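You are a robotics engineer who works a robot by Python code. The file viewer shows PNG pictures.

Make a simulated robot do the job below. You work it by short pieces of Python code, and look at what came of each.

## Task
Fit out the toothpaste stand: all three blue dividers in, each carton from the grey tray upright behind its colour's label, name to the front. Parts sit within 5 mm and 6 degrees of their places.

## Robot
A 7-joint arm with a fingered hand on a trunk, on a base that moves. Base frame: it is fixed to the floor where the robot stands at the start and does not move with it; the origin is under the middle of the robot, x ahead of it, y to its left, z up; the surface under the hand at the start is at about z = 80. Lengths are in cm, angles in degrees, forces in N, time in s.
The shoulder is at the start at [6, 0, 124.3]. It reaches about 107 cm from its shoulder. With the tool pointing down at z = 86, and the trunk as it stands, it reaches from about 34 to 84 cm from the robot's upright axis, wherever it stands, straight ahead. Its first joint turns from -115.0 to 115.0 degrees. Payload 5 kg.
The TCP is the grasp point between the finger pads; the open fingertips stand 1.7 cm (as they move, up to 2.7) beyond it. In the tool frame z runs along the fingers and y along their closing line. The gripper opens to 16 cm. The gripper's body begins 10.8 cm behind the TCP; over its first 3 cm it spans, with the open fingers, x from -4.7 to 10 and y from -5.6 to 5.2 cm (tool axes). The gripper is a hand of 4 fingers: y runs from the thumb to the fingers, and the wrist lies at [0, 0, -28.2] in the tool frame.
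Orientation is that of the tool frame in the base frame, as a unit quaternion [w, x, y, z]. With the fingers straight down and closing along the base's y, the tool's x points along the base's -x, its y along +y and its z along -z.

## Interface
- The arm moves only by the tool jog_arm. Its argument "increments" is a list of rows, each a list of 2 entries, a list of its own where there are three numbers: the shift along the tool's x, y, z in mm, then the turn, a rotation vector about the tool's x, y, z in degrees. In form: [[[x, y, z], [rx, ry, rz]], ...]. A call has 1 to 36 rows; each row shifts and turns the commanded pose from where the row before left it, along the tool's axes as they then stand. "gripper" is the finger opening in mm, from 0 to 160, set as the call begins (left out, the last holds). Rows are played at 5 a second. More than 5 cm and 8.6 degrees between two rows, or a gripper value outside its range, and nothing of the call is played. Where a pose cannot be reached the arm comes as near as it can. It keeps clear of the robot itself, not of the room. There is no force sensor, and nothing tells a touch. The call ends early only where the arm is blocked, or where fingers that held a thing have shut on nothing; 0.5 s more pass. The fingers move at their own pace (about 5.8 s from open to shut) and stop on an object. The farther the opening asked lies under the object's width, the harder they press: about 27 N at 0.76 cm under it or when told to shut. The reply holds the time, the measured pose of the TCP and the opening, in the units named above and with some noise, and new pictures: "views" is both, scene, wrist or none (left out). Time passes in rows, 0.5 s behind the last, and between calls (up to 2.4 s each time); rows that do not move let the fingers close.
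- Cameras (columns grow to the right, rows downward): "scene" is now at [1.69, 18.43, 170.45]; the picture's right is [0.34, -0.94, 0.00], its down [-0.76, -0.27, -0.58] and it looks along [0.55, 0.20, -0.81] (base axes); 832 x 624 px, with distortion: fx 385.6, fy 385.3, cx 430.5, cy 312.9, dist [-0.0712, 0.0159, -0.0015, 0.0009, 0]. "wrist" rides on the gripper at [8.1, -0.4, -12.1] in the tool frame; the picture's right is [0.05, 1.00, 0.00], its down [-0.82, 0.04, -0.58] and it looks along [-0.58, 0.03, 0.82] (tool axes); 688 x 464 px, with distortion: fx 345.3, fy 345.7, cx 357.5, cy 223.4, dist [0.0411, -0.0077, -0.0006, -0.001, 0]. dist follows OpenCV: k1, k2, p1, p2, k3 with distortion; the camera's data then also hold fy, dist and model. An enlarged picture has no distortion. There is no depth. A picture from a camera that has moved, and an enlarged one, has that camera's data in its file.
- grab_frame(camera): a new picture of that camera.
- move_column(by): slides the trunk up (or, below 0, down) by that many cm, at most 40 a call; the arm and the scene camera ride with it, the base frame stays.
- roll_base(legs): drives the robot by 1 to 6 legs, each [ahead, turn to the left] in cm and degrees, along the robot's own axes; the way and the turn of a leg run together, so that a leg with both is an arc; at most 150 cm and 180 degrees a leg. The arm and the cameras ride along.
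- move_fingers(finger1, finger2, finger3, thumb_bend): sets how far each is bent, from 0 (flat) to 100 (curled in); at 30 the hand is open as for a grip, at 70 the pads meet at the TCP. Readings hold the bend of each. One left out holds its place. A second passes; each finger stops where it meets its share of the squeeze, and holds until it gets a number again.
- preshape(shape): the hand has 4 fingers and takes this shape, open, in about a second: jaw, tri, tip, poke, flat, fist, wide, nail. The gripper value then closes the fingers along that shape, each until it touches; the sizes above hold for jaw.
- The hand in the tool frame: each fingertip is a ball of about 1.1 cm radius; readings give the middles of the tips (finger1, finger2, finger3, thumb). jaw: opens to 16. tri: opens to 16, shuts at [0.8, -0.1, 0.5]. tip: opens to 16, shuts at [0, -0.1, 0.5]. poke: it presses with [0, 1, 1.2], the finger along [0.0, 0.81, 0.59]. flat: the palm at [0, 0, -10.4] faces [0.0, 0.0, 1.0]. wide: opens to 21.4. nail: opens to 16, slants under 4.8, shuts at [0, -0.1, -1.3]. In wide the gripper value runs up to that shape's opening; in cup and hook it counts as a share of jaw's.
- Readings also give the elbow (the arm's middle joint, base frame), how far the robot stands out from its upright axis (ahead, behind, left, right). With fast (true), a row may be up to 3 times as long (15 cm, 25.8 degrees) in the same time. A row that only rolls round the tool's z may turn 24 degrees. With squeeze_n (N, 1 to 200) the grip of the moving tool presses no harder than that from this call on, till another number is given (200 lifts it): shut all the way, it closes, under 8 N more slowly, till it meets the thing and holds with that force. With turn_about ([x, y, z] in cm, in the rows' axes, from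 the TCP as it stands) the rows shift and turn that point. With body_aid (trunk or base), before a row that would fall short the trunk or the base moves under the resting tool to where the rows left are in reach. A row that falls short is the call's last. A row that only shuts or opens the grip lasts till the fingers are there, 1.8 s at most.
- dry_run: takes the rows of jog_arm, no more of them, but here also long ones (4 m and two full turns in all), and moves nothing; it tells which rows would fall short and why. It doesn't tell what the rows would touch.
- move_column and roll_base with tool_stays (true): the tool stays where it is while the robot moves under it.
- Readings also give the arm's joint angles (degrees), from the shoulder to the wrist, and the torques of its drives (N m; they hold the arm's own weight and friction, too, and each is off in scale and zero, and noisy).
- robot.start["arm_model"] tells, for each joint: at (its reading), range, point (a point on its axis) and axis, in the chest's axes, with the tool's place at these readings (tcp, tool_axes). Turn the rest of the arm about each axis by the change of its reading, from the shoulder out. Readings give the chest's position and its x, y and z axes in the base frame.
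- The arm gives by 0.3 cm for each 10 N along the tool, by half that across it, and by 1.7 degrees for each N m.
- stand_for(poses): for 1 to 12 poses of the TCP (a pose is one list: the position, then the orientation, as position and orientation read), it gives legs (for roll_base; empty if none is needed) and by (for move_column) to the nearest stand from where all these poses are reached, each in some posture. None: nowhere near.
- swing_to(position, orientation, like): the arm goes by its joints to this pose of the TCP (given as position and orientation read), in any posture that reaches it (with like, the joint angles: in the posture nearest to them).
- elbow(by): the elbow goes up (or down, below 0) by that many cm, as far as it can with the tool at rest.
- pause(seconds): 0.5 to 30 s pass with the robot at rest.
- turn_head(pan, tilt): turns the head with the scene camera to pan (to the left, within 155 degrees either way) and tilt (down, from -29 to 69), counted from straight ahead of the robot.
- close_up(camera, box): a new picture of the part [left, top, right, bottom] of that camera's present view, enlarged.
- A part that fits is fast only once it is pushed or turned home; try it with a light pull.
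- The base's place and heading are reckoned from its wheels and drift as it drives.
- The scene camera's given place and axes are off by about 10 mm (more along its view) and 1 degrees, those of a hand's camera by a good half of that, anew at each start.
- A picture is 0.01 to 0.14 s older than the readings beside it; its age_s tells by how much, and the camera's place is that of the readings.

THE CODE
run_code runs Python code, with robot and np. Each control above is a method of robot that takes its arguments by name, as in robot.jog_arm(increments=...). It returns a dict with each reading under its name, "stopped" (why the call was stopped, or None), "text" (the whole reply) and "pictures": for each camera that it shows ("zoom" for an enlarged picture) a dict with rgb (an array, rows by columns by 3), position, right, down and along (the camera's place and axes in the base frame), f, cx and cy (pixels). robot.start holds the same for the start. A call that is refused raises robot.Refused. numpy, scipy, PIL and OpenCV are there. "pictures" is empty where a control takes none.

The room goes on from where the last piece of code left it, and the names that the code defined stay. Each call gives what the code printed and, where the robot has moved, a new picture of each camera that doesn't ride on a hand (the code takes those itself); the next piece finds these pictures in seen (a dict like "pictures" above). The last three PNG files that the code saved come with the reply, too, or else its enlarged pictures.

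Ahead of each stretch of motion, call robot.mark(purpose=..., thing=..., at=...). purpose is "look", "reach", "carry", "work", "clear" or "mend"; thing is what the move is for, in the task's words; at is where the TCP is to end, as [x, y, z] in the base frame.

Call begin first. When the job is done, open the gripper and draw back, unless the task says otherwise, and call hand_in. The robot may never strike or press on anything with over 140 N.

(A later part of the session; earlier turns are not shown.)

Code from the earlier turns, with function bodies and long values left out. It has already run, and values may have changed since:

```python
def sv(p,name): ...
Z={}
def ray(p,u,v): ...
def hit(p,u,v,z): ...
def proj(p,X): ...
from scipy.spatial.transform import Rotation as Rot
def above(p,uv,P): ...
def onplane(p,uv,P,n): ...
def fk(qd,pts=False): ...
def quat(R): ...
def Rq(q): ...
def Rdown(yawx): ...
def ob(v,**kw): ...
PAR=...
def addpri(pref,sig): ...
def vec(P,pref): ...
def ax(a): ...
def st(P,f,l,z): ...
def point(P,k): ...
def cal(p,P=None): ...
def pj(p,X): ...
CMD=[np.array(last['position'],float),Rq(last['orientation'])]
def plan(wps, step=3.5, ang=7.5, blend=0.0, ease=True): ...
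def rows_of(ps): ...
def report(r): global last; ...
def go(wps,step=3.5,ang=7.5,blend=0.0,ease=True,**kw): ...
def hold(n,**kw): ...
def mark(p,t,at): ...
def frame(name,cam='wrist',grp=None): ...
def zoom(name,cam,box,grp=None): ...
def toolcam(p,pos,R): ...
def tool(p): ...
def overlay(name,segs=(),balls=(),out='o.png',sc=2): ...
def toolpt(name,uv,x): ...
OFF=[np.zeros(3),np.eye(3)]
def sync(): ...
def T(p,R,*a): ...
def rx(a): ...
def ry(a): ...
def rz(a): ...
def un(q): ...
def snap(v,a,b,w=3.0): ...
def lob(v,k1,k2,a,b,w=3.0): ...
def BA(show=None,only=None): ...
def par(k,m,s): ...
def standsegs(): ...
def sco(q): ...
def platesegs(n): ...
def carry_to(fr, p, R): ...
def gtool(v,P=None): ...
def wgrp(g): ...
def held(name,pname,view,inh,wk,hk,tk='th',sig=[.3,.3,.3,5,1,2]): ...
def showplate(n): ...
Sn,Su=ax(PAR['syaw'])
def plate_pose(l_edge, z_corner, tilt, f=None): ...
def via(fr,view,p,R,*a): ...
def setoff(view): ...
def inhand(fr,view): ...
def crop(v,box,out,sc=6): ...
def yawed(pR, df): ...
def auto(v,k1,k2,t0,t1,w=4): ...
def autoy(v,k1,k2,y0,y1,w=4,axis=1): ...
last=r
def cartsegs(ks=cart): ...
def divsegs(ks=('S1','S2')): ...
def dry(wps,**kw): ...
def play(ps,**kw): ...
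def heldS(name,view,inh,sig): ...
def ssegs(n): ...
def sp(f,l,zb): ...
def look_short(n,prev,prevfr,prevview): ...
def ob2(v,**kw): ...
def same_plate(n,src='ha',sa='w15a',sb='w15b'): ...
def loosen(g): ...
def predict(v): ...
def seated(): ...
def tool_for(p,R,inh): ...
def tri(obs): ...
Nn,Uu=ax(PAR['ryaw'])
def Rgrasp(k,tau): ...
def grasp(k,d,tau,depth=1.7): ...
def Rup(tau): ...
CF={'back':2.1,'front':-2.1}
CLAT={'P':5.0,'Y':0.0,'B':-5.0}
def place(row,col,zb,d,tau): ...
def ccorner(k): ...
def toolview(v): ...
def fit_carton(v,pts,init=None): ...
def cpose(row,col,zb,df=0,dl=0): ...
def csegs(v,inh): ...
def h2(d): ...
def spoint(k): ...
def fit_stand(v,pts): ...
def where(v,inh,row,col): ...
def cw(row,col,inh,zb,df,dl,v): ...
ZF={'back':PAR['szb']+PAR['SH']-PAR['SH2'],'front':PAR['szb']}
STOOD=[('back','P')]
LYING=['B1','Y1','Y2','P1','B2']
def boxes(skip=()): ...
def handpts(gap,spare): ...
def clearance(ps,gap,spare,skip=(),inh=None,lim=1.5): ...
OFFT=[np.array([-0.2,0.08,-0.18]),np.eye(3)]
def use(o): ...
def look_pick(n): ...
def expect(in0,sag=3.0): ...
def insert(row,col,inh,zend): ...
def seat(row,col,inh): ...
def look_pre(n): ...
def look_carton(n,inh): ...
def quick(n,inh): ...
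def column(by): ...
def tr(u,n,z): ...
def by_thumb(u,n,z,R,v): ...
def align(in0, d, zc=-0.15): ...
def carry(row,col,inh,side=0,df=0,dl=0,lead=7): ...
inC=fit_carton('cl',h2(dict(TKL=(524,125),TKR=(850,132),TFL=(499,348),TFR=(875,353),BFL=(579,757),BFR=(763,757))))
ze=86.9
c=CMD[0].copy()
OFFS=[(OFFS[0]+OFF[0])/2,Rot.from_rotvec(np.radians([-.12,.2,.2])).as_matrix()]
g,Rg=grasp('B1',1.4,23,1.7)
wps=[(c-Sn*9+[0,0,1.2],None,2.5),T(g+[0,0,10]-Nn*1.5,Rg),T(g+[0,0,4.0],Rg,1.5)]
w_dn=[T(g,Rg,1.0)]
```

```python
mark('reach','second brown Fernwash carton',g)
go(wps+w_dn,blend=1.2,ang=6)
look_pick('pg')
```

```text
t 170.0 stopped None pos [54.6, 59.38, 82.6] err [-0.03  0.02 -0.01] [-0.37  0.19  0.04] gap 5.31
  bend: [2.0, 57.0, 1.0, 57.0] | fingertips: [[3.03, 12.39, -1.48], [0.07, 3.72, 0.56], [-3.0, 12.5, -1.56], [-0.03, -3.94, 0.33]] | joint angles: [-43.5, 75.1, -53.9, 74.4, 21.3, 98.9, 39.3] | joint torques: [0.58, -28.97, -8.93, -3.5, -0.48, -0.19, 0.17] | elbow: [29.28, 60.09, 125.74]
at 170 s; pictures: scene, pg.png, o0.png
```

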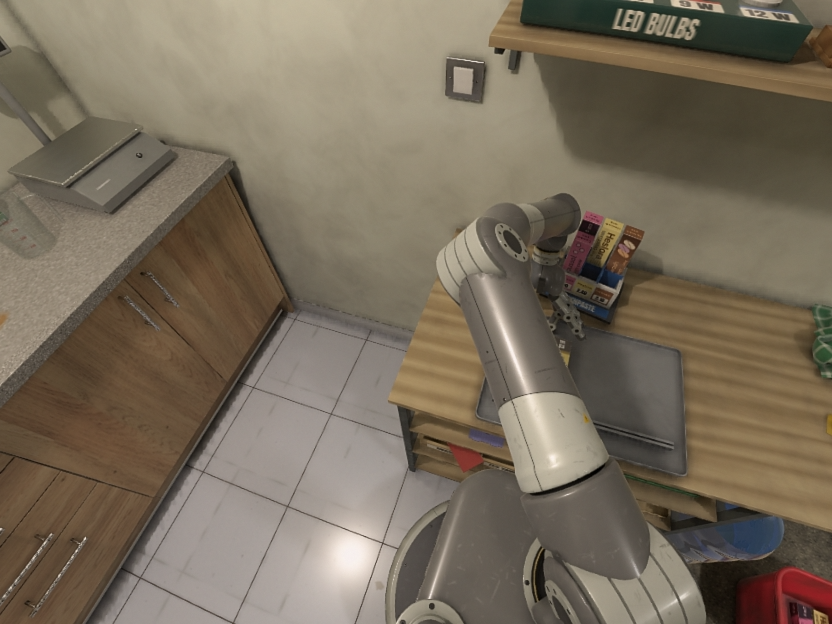

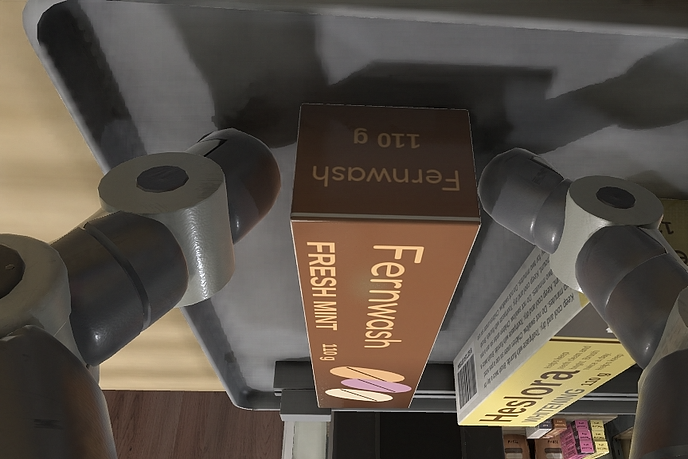

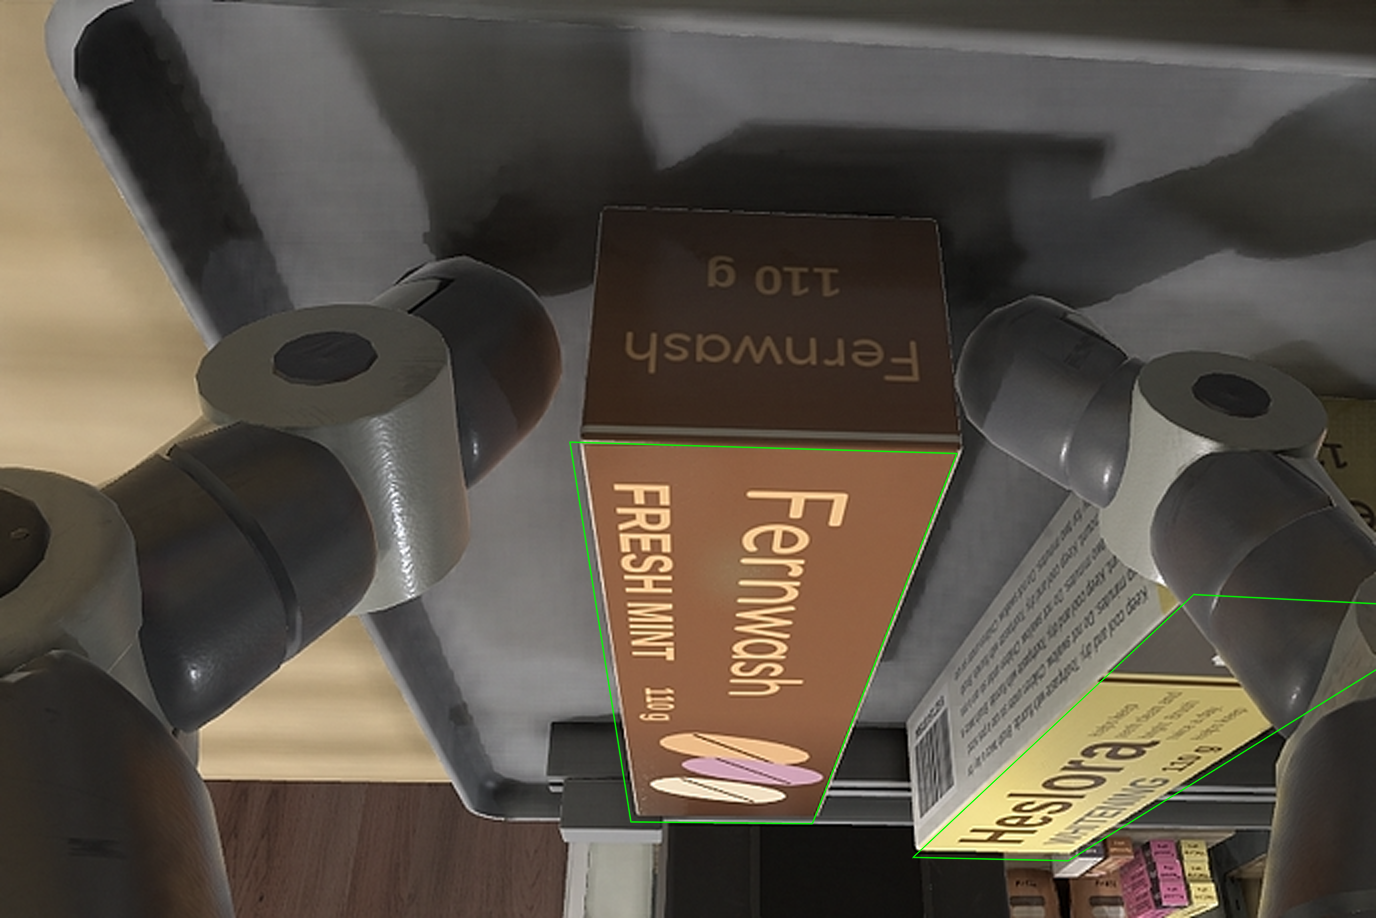

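```python
in0=fit_carton('pg',h2(dict(TKL=(602,206),TKR=(938,218),TFL=(581,440),TFR=(961,449),BFL=(638,814),BFR=(817,816))))
inC=expect(in0,3.3);LYING.remove('B1')
wps,pp=carry('front','B',inC,2.0,-0.7,0,8)
full=wps+insert('front','B',inC,87.4)+seat('front','B',inC)
assert dry(full,blend=1.2,ang=5)
assert clearance(plan(wps,blend=1.2,ang=5)[4:],4.3,'bent',inh=inC,lim=2.5)>0.6
clearance(plan(full)[-10:],5.3,'bent',lim=2)
mark('carry','second brown Fernwash carton',pp-[0,0,10.8])
play([(CMD[0].copy(),CMD[1].copy())]*3+plan(wps,blend=1.2,ang=5),gripper=33,squeeze_n=23)
look_carton('cr',inC)
```

```text
res 1.3 angles [23.25  1.9  -0.2 ] pinch in carton [-1.22 -0.26 -0.24]
23 every row is in reach
close: {('carton', 'div'): (1.08, 21), ('carton', 'backB'): (1.3, 21), ('carton', 'backY'): (1.45, 21)} of 22
close: {('th', 'backB'): (1.75, 2), ('th', 'backY'): (1.28, 1), ('f2', 'backB'): (1.96, 1), ('th', 'frontP'): (1.02, 9)} of 10
t 176.9 stopped None pos [75.08, 49.88, 108.49] err [-0.08  0.18 -0.14] [-0.41 -0.01  0.05] gap 3.78
  bend: [27.0, 60.0, 27.0, 61.0] | fingertips: [[2.99, 9.45, 0.47], [-0.03, 3.0, 0.63], [-2.97, 9.39, 0.57], [-0.05, -3.01, 0.47]] | joint angles: [-64.6, 74.0, -86.0, 122.8, 129.0, 53.2, -5.0] | joint torques: [0.64, -20.24, -14.13, -2.76, 1.35, 0.09, -0.02] | elbow: [16.82, 64.57, 128.19]
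at 177 s; pictures: scene, o0.png, o1.png
```

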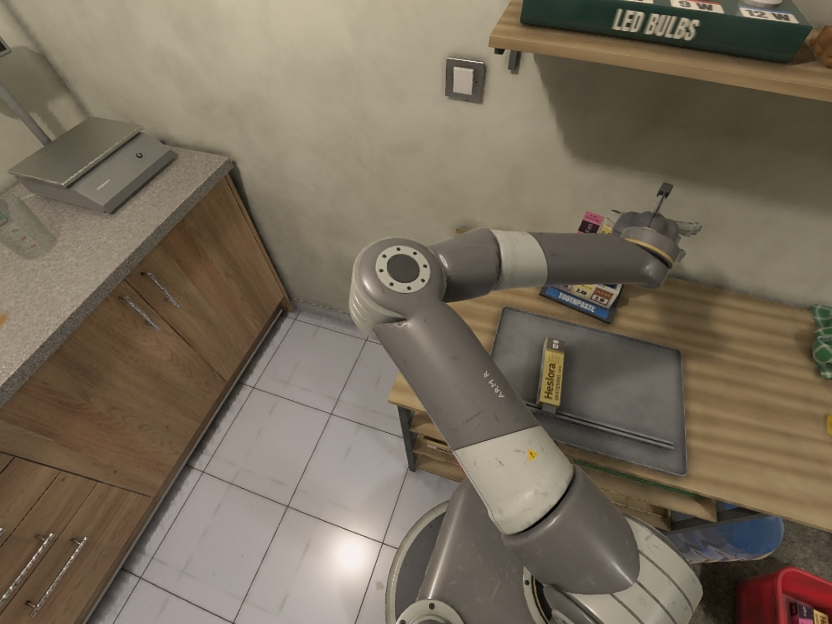

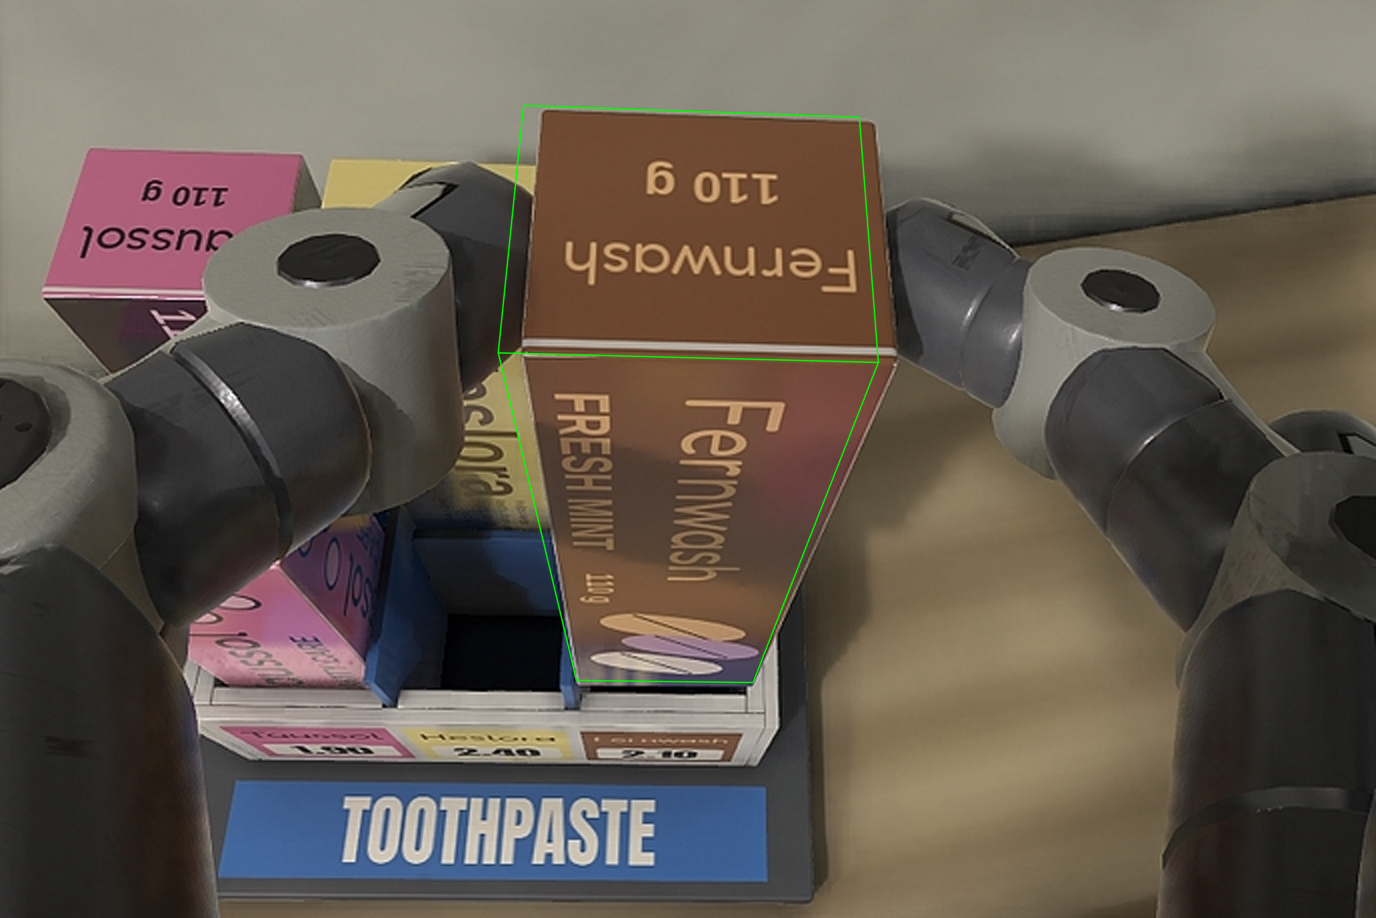

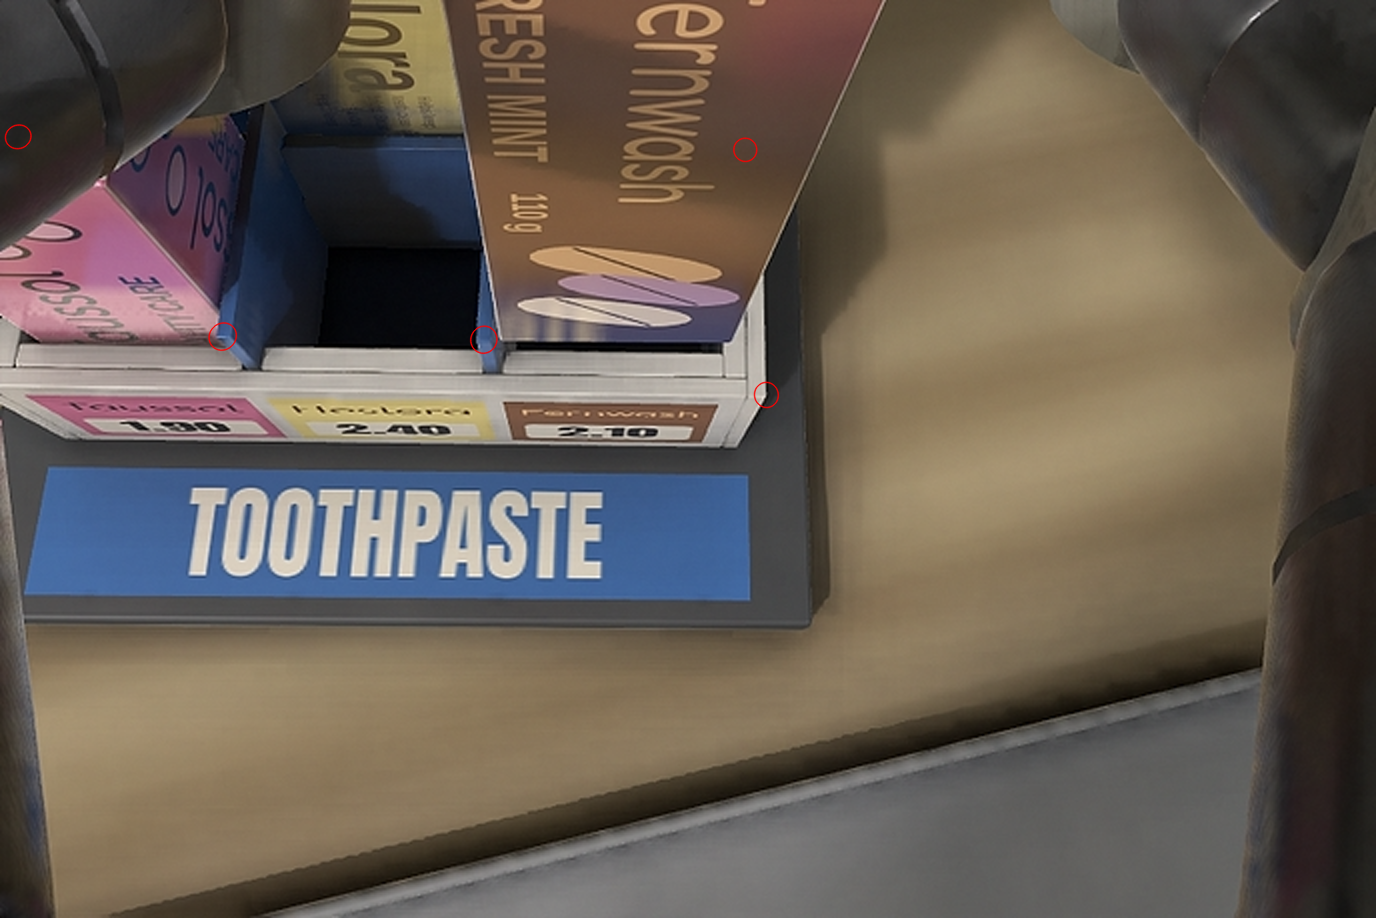

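```python
inC=fit_carton('cr',h2(dict(TKL=(542,110),TKR=(875,124),TFL=(522,355),TFR=(896,364),BFL=(578,684),BFR=(755,686))))
fit_stand('cr2',h2(dict(D2F=(485,339),D1F=(225,336),FR=(767,394),FLb=(66,437),FRb=(737,448))));where('cr2',inC,'front','B')
wps=insert('front','B',inC,87.4)
assert dry(wps+seat('front','B',inC));clearance(plan(wps+seat('front','B',inC)),5.2,'bent',lim=2.5)
go(wps)
look_carton('cs',inC);zoom('s23','scene',[505,325,605,420],'S23');overlay('s23',cartsegs(['Y1']),out='o2.png',sc=1)
```

```text
res 0.4 angles [26.14  1.8  -0.23] pinch in carton [-1.08 -0.29 -0.28]
stand res [ 0.1  0.5 -0.2  0.2 -0.2  0.8 -0.2  0.2  0.5 -1.7]
off [-0.41  0.26 -0.34] [-0.2   0.1   0.27]
top [-0.68 -0.18 21.19]
bottom [-0.77 -0.02  3.98]
turn [ 0.31 -0.31  0.54]
21 every row is in reach
close: {('th', 'backY'): (1.3, 13), ('f2', 'backB'): (1.87, 13), ('th', 'backB'): (1.87, 13), ('th', 'frontP'): (0.84, 20)} of 21
t 179.6 stopped None pos [76.0, 50.27, 103.77] err [ 0.18  0.21 -0.32] [-0.45  0.1  -0.11] gap 3.78
  bend: [27.0, 60.0, 27.0, 61.0] | fingertips: [[2.99, 9.45, 0.47], [-0.03, 3.0, 0.63], [-2.97, 9.39, 0.57], [-0.05, -3.01, 0.47]] | joint angles: [-63.5, 80.0, -82.1, 121.4, 136.3, 52.7, -5.3] | joint torques: [0.53, -21.27, -15.37, -0.79, 1.39, -0.11, -0.07] | elbow: [17.55, 65.15, 124.1]
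at 180 s; pictures: scene, o1.png, s23.png, o2.png
```

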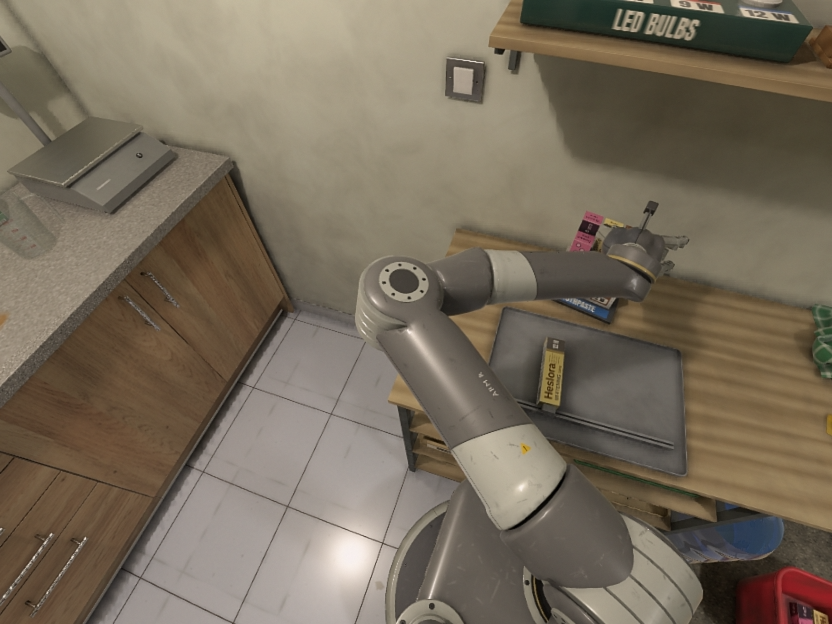

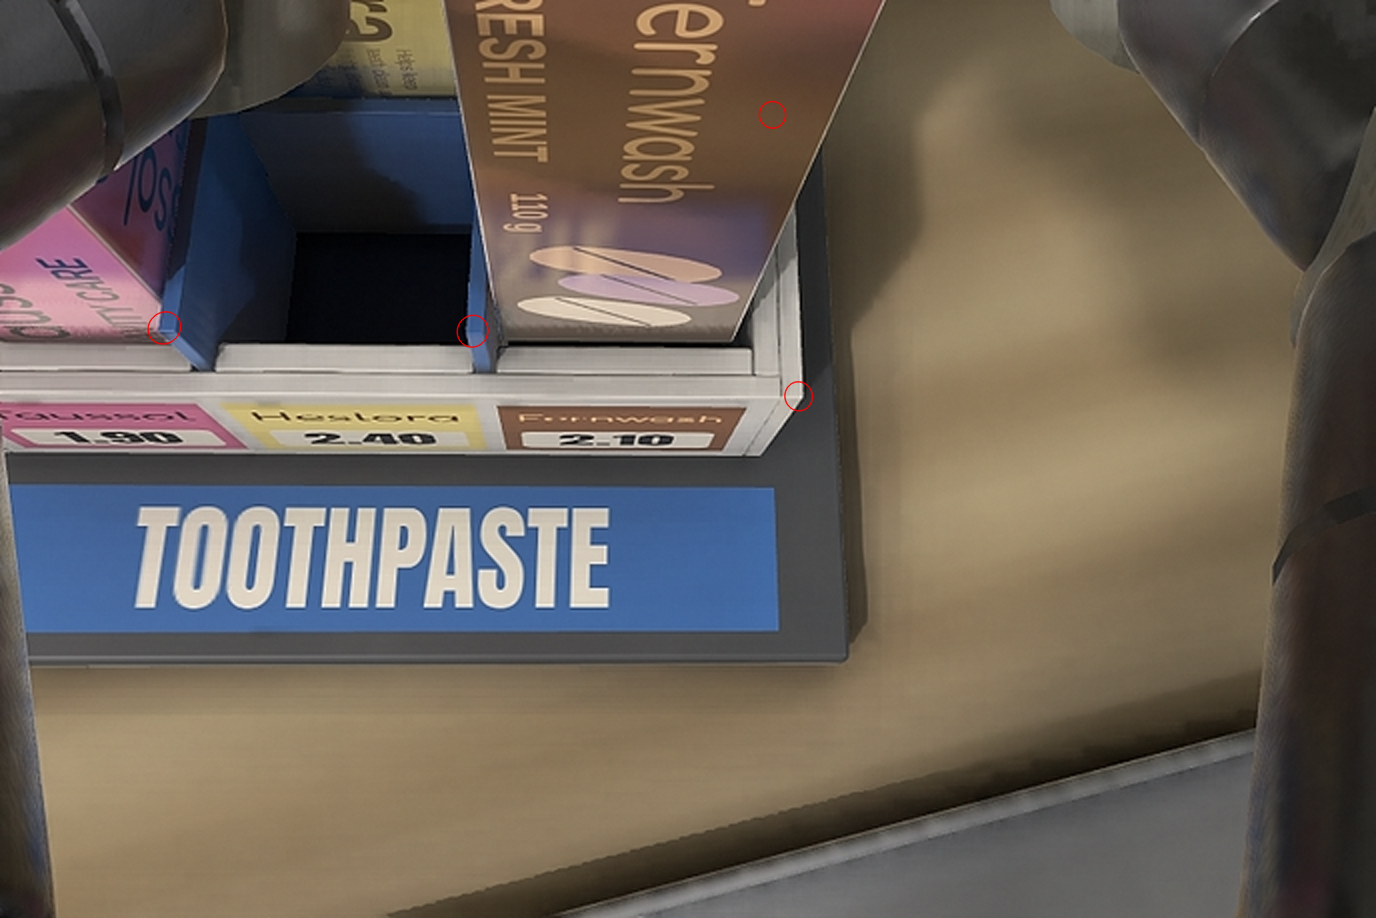

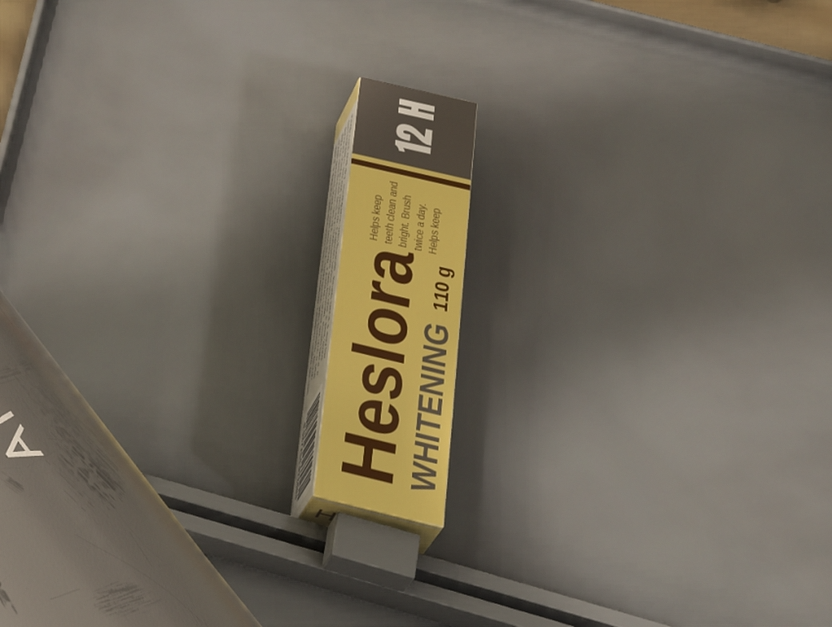

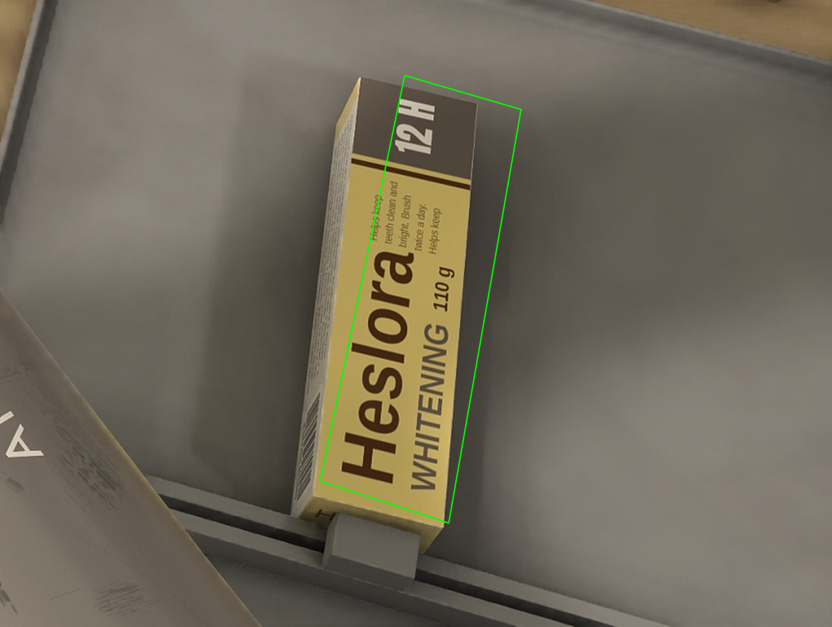

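```python
go([cw('front','B',inC,86,0,-.1,.6),cw('front','B',inC,ZF['front']+0.7,0,-.1,.9),cw('front','B',inC,ZF['front']+0.05,0,-.1,.3)])
c=CMD[0].copy();OFFS=[(OFFS[0]+OFF[0])/2,OFFS[1]]
mark('clear','second brown Fernwash carton',c-Sn*5+[0,0,2.5])
hold(1,gripper=53);assert last['finger_gap']>4.9
zoom('ct','wrist',[60,0,570,420],'Wct')
STOOD.append(('front','B'));use(OFFT)
q=np.array([hit(cal(Z['s23']),*uv,PAR['cz']) for uv in((360,77),(476,103),(443,527),(313,496))]);d=q[:2].mean(0)-q[2:].mean(0)
print(q,np.linalg.norm(d));PAR['Y1x'],PAR['Y1y']=q[:2].mean(0)[:2];PAR['Y1a']=np.degrees(np.arctan2(d[1],d[0]));print(PAR['Y1a'])
g,Rg=grasp('Y1',1.25,20,1.75);g=g-ax(PAR['Y1a'])[1]*0.1
wps=[(c-Sn*5+[0,0,2.5],None,2),T(g+[0,0,9.5]-Nn*1.5,Rg),T(g+[0,0,4.0],Rg,1.5)]
w_dn=[T(g,Rg,1.0)]
print(dry(wps+w_dn,blend=1.2,ang=6));clearance(plan(wps+w_dn,blend=1.2,ang=6)[2:],5.3,'flat',lim=3)
```

```text
t 182.2 stopped None pos [75.95, 50.13, 97.66] err [ 0.14  0.2  -0.31] [-0.45  0.1  -0.11] gap 3.78
  bend: [27.0, 60.0, 27.0, 61.0] | fingertips: [[2.99, 9.45, 0.47], [-0.03, 3.0, 0.63], [-2.97, 9.39, 0.57], [-0.05, -3.01, 0.47]] | joint angles: [-62.7, 87.4, -77.4, 120.4, 145.2, 53.8, -6.6] | joint torques: [0.68, -21.15, -14.89, 0.79, 1.39, 0.02, -0.12] | elbow: [17.87, 65.27, 118.81]
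t 183.7 stopped None pos [75.93, 50.13, 97.7] err [ 0.12  0.2  -0.27] [-0.45  0.1  -0.11] gap 5.26
  bend: [2.0, 57.0, 1.0, 57.0] | fingertips: [[3.01, 12.37, -1.5], [-0.02, 3.71, 0.7], [-2.97, 12.45, -1.38], [-0.02, -3.98, 0.48]] | joint angles: [-62.7, 87.4, -77.4, 120.4, 145.1, 53.8, -6.6] | joint torques: [0.69, -21.58, -14.62, 0.89, 1.15, 0.02, -0.09] | elbow: [17.87, 65.27, 118.81]
[[53.76 53.89 83.66]
 [55.7  50.04 83.66]
 [40.38 42.25 83.66]
 [38.38 46.11 83.66]] 17.207225511890478
26.89618451499223
28 every row is in reach
True
close: {('f2', 'frontB'): (1.21, 0), ('th', 'frontP'): (2.88, 0), ('th', 'frontB'): (0.81, 0), ('f2', 'Y1'): (0.57, 22), ('th', 'Y1'): (0.27, 22)} of 26
at 184 s; pictures: scene, ct.png
```

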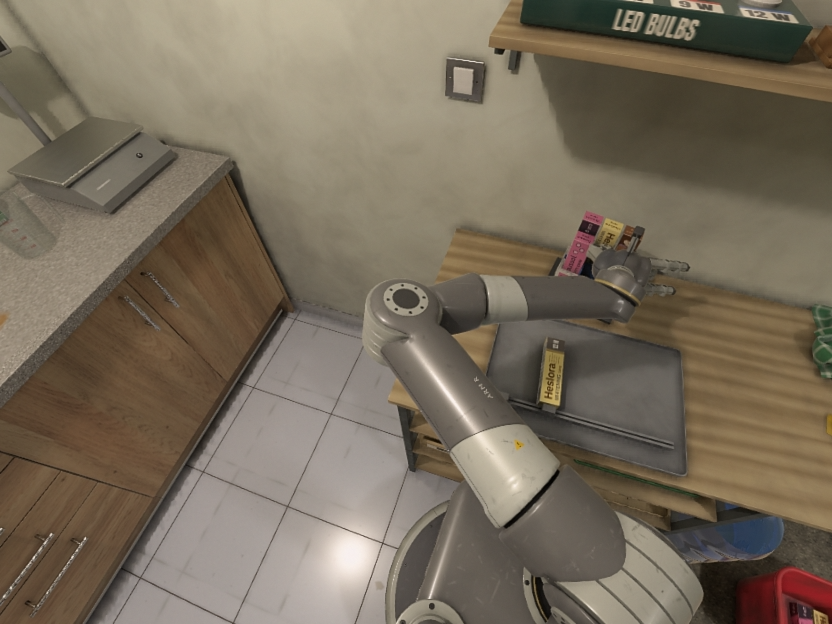

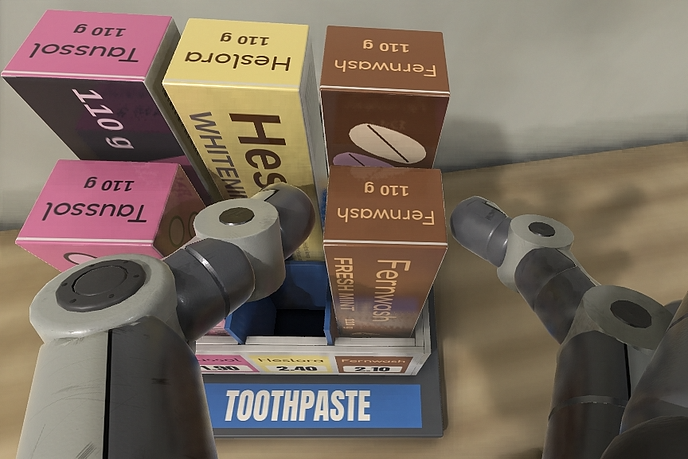

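```python
mark('reach','second yellow Heslora carton',g)
go(wps+w_dn,blend=1.2,ang=6,gripper=57)
look_pick('ph')
```

```text
t 189.7 stopped None pos [54.14, 51.33, 82.43] err [ 0.11  0.05 -0.14] [-0.1   0.08  0.03] gap 5.63
  bend: [2.0, 56.0, 2.0, 56.0] | fingertips: [[2.97, 12.4, -1.53], [0.03, 3.9, 0.7], [-3.03, 12.3, -1.31], [0.0, -4.06, 0.34]] | joint angles: [-46.1, 72.9, -58.8, 90.2, 29.1, 89.8, 29.1] | joint torques: [1.23, -26.13, -8.77, -3.33, -0.11, -0.39, 0.17] | elbow: [27.65, 60.95, 127.36]
at 190 s; pictures: scene, ph.png, o0.png
```

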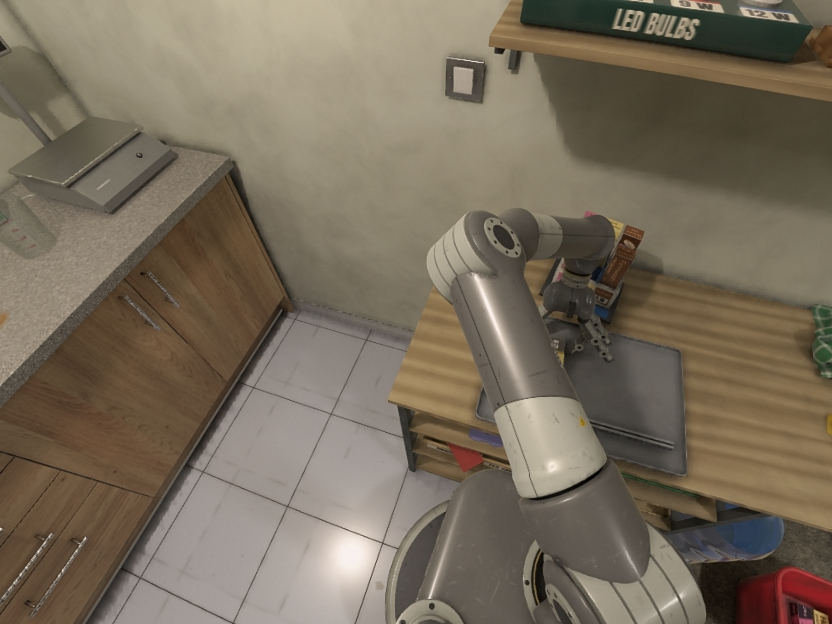

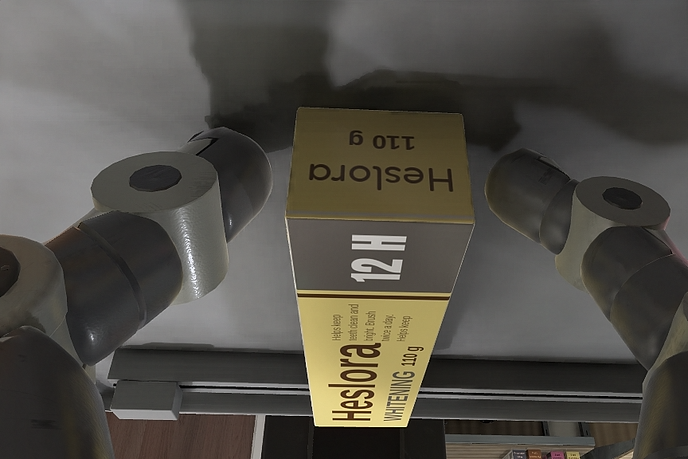

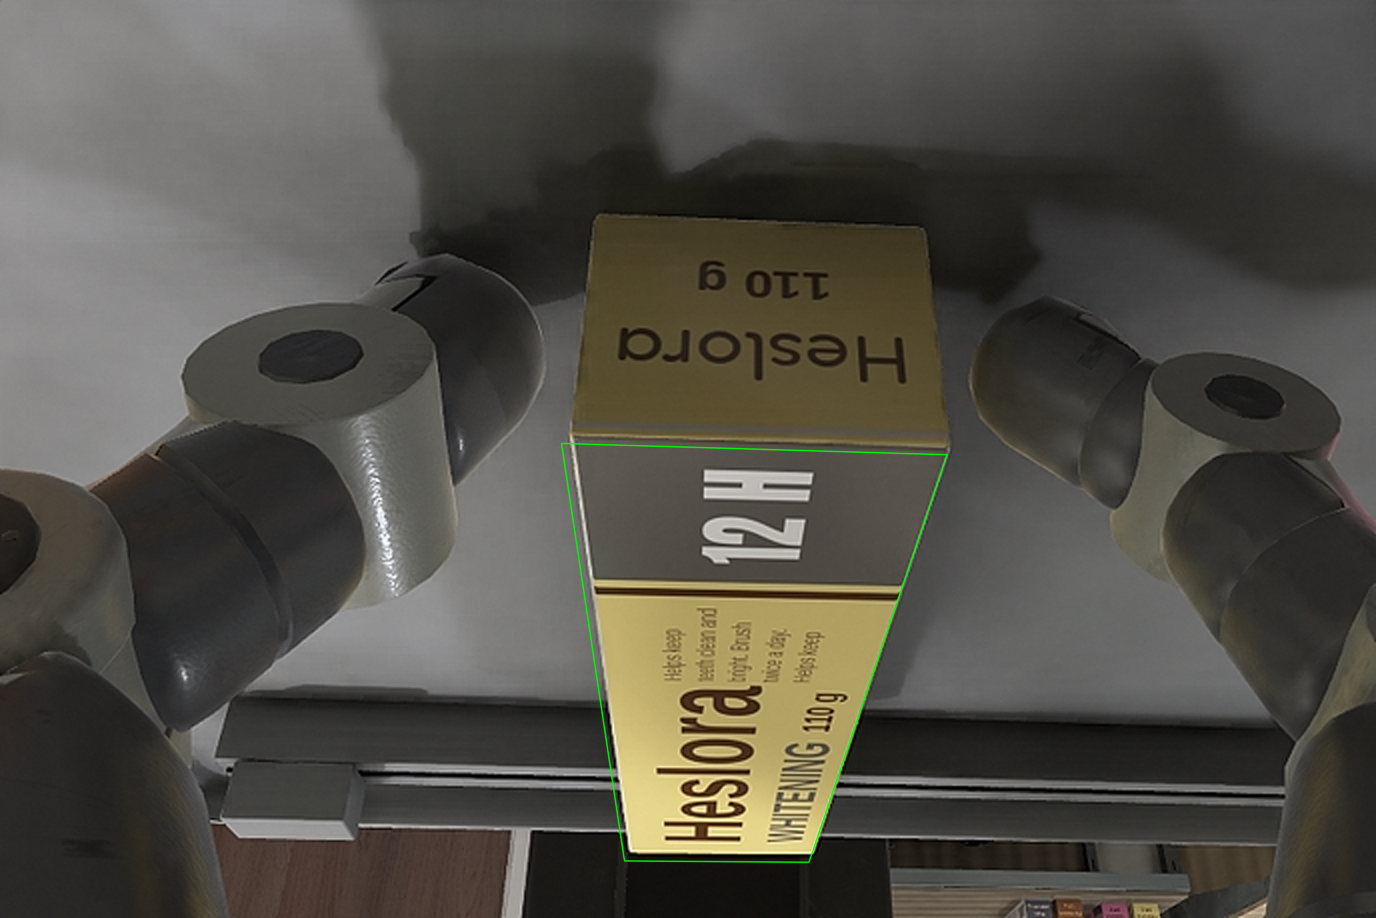

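```python
import inspect
in0=fit_carton('ph',h2(dict(TKL=(596,214),TKR=(924,227),TFL=(570,435),TFR=(949,447),BFL=(630,852),BFR=(812,854))))
inC=expect(in0,3.3)
if 'Y1' in LYING: LYING.remove('Y1')
print(CF,CLAT)
wps,pp=carry('front','Y',inC,side=0,df=-4.5,dl=0,lead=5)
for w in wps: print(w[0], w[2:] )
wps[0]=(wps[0][0]+0.5*Nn,)+tuple(wps[0][1:])
print(dry(wps+[cw('front','Y',inC,91.3,-.25,0,1),cw('front','Y',inC,83.7,0,0,1)],blend=1.2,ang=5))
clearance(plan(wps,blend=1.2,ang=5)[4:],4.3,'bent',inh=inC)
print(boxes(()).keys())
```

```text
res 0.7 angles [20.05  1.65 -0.06] pinch in carton [-1.08 -0.13 -0.26]
{'back': 2.1, 'front': -2.1} {'P': 5.0, 'Y': 0.0, 'B': -5.0}
[54.03 51.28 83.77] (1.0,)
[ 53.57  51.07 101.57] ()
[ 65.47  52.64 109.7 ] ()
[ 70.36  53.72 109.3 ] (2.5,)
[ 70.36  53.72 108.7 ] (1,)
36 every row is in reach
True
close: {('carton', 'div'): (1.1, 19), ('carton', 'frontP'): (1.1, 19), ('carton', 'frontB'): (1.1, 19)} of 20
dict_keys(['stand', 'div', 'backP', 'backB', 'frontP', 'backY', 'frontB', 'shelf'])
at 190 s; pictures: scene
```

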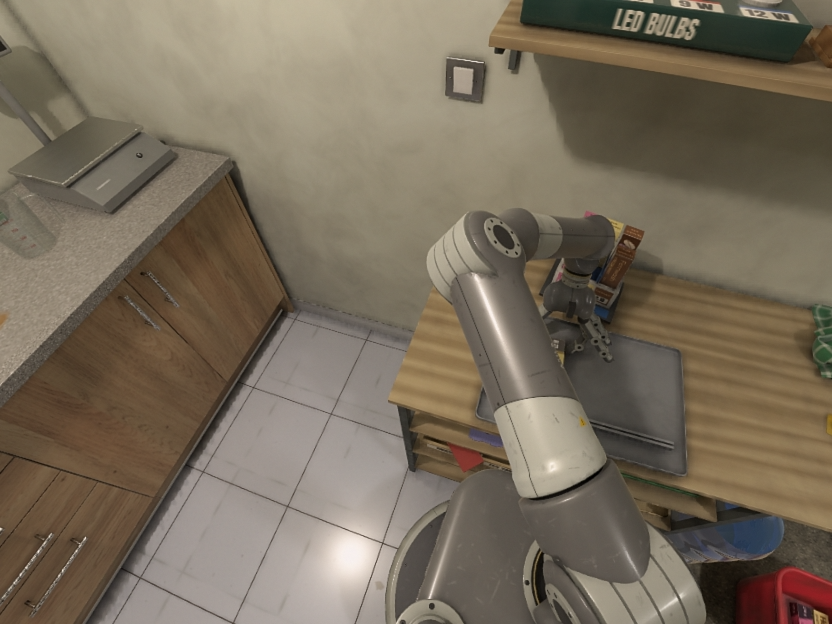

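```python
mark('carry','second yellow Heslora carton',cw('front','Y',inC,83.7,0,0,1)[0])
play([(CMD[0].copy(),CMD[1].copy())]*3+plan(wps,blend=1.2,ang=5),gripper=33,squeeze_n=24)
look_carton('y6',inC)
```

```text
t 196.0 stopped None pos [70.38, 53.92, 108.53] err [ 0.02  0.2  -0.17] [-0.27  0.19 -0.1 ] gap 4.22
  bend: [26.0, 62.0, 18.0, 59.0] | fingertips: [[3.01, 9.46, 0.52], [0.04, 2.84, 0.51], [-3.04, 10.29, 0.25], [0.07, -3.22, 0.3]] | joint angles: [-75.4, 80.1, -88.1, 128.1, 133.9, 50.0, 1.3] | joint torques: [-0.28, -19.55, -14.97, -1.93, 0.99, -0.21, -0.08] | elbow: [9.42, 65.87, 124.52]
at 196 s; pictures: scene, o0.png, o1.png
```

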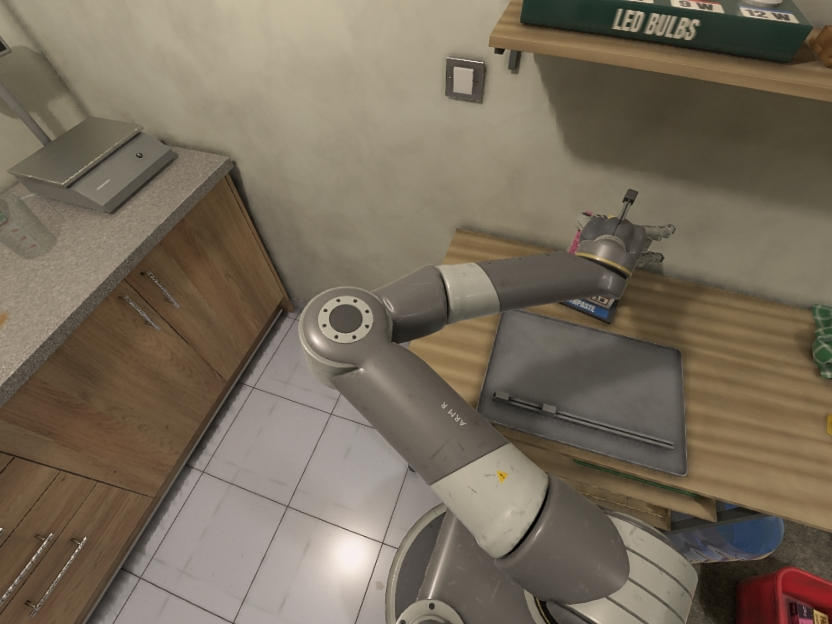

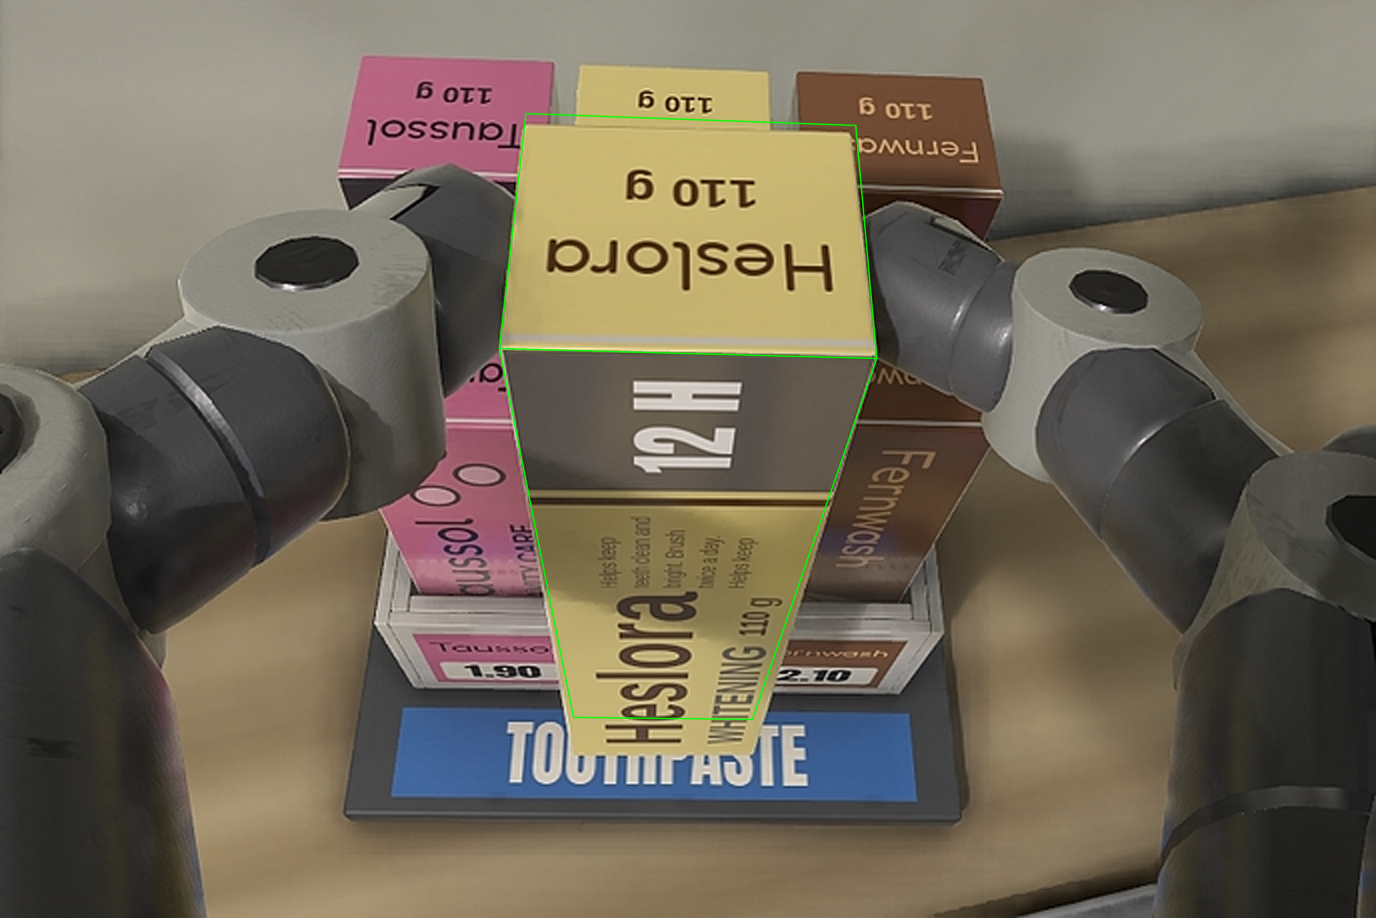

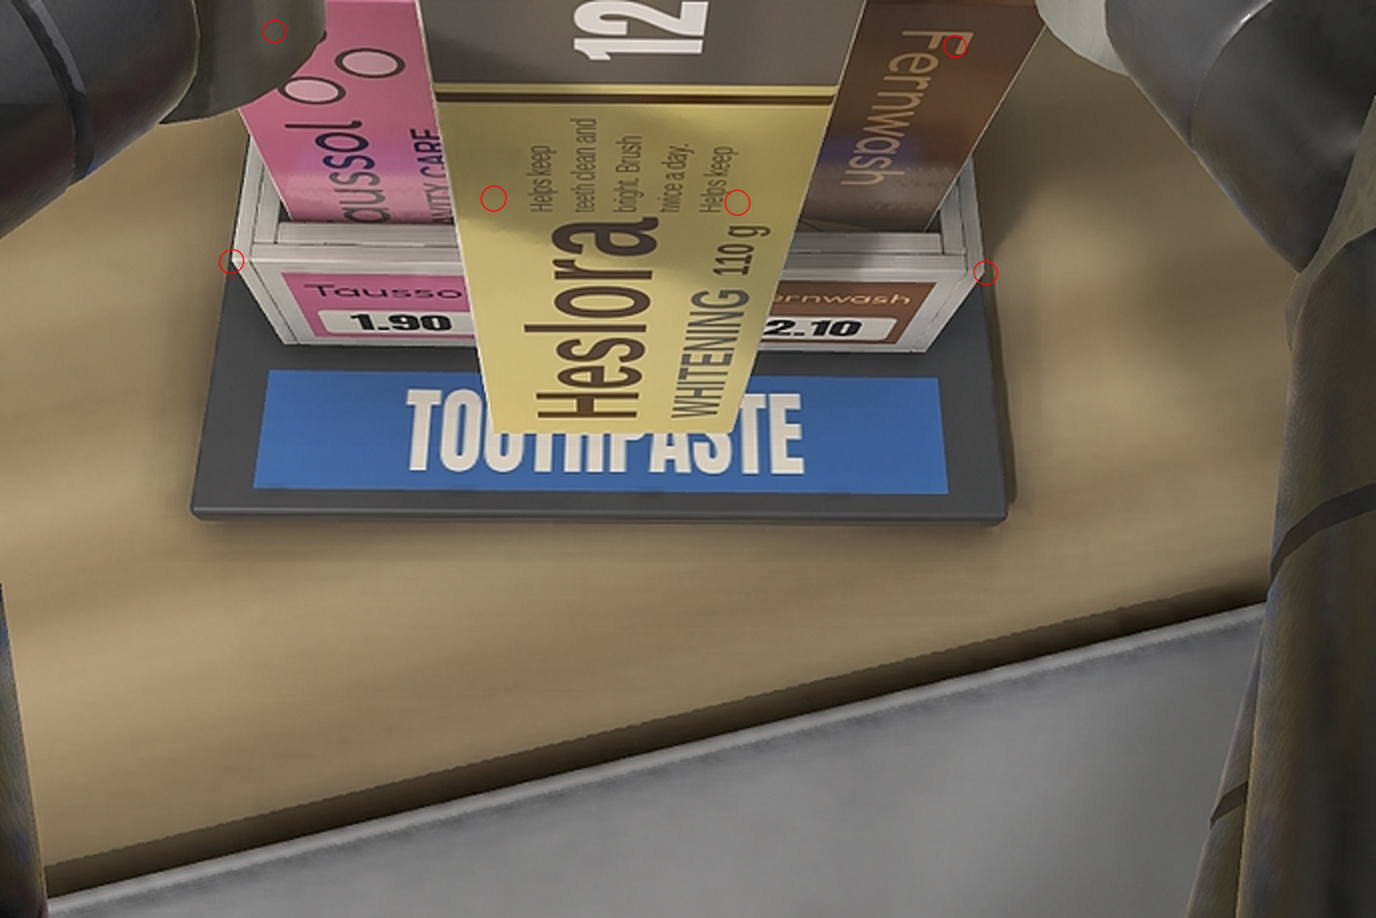

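```python
inC=fit_carton('y6',h2(dict(TKL=(525,124),TKR=(857,133),TFL=(502,349),TFR=(876,357),BFL=(570,754),BFR=(753,755))))
fit_stand('y62',h2(dict(FL=(233,258),FR=(984,271),FLb=(283,343),FRb=(927,352))))
where('y62',inC,'front','Y')
print(OFF,OFFS)
overlay('y6',csegs('y6',inC),out='o0.png',sc=2)
zoom('y6b','wrist',[290,290,400,370],'Wy6');overlay('y6b',csegs('y6b',inC),out='o1.png',sc=2)
import os;os.remove('y6b.png')
```

```text
res 1.6 angles [20.51  1.57 -0.64] pinch in carton [-1.02 -0.06 -0.2 ]
stand res [-0.6  0.8  0.5  0.2  0.4 -0.3 -0.5 -0.6]
off [-0.42  0.24 -0.35] [-0.16  0.22  0.22]
top [-4.53  0.01 21.2 ]
bottom [-5.39  0.02  4.01]
turn [ 0.27 -2.86  0.05]
[array([-0.42,  0.24, -0.35]), array([[ 1., -0.,  0.],
       [ 0.,  1.,  0.],
       [-0., -0.,  1.]])] [array([-0.39,  0.23, -0.38]), array([[ 1., -0.,  0.],
       [ 0.,  1.,  0.],
       [-0., -0.,  1.]])]
at 196 s; pictures: o0.png, o1.png
```

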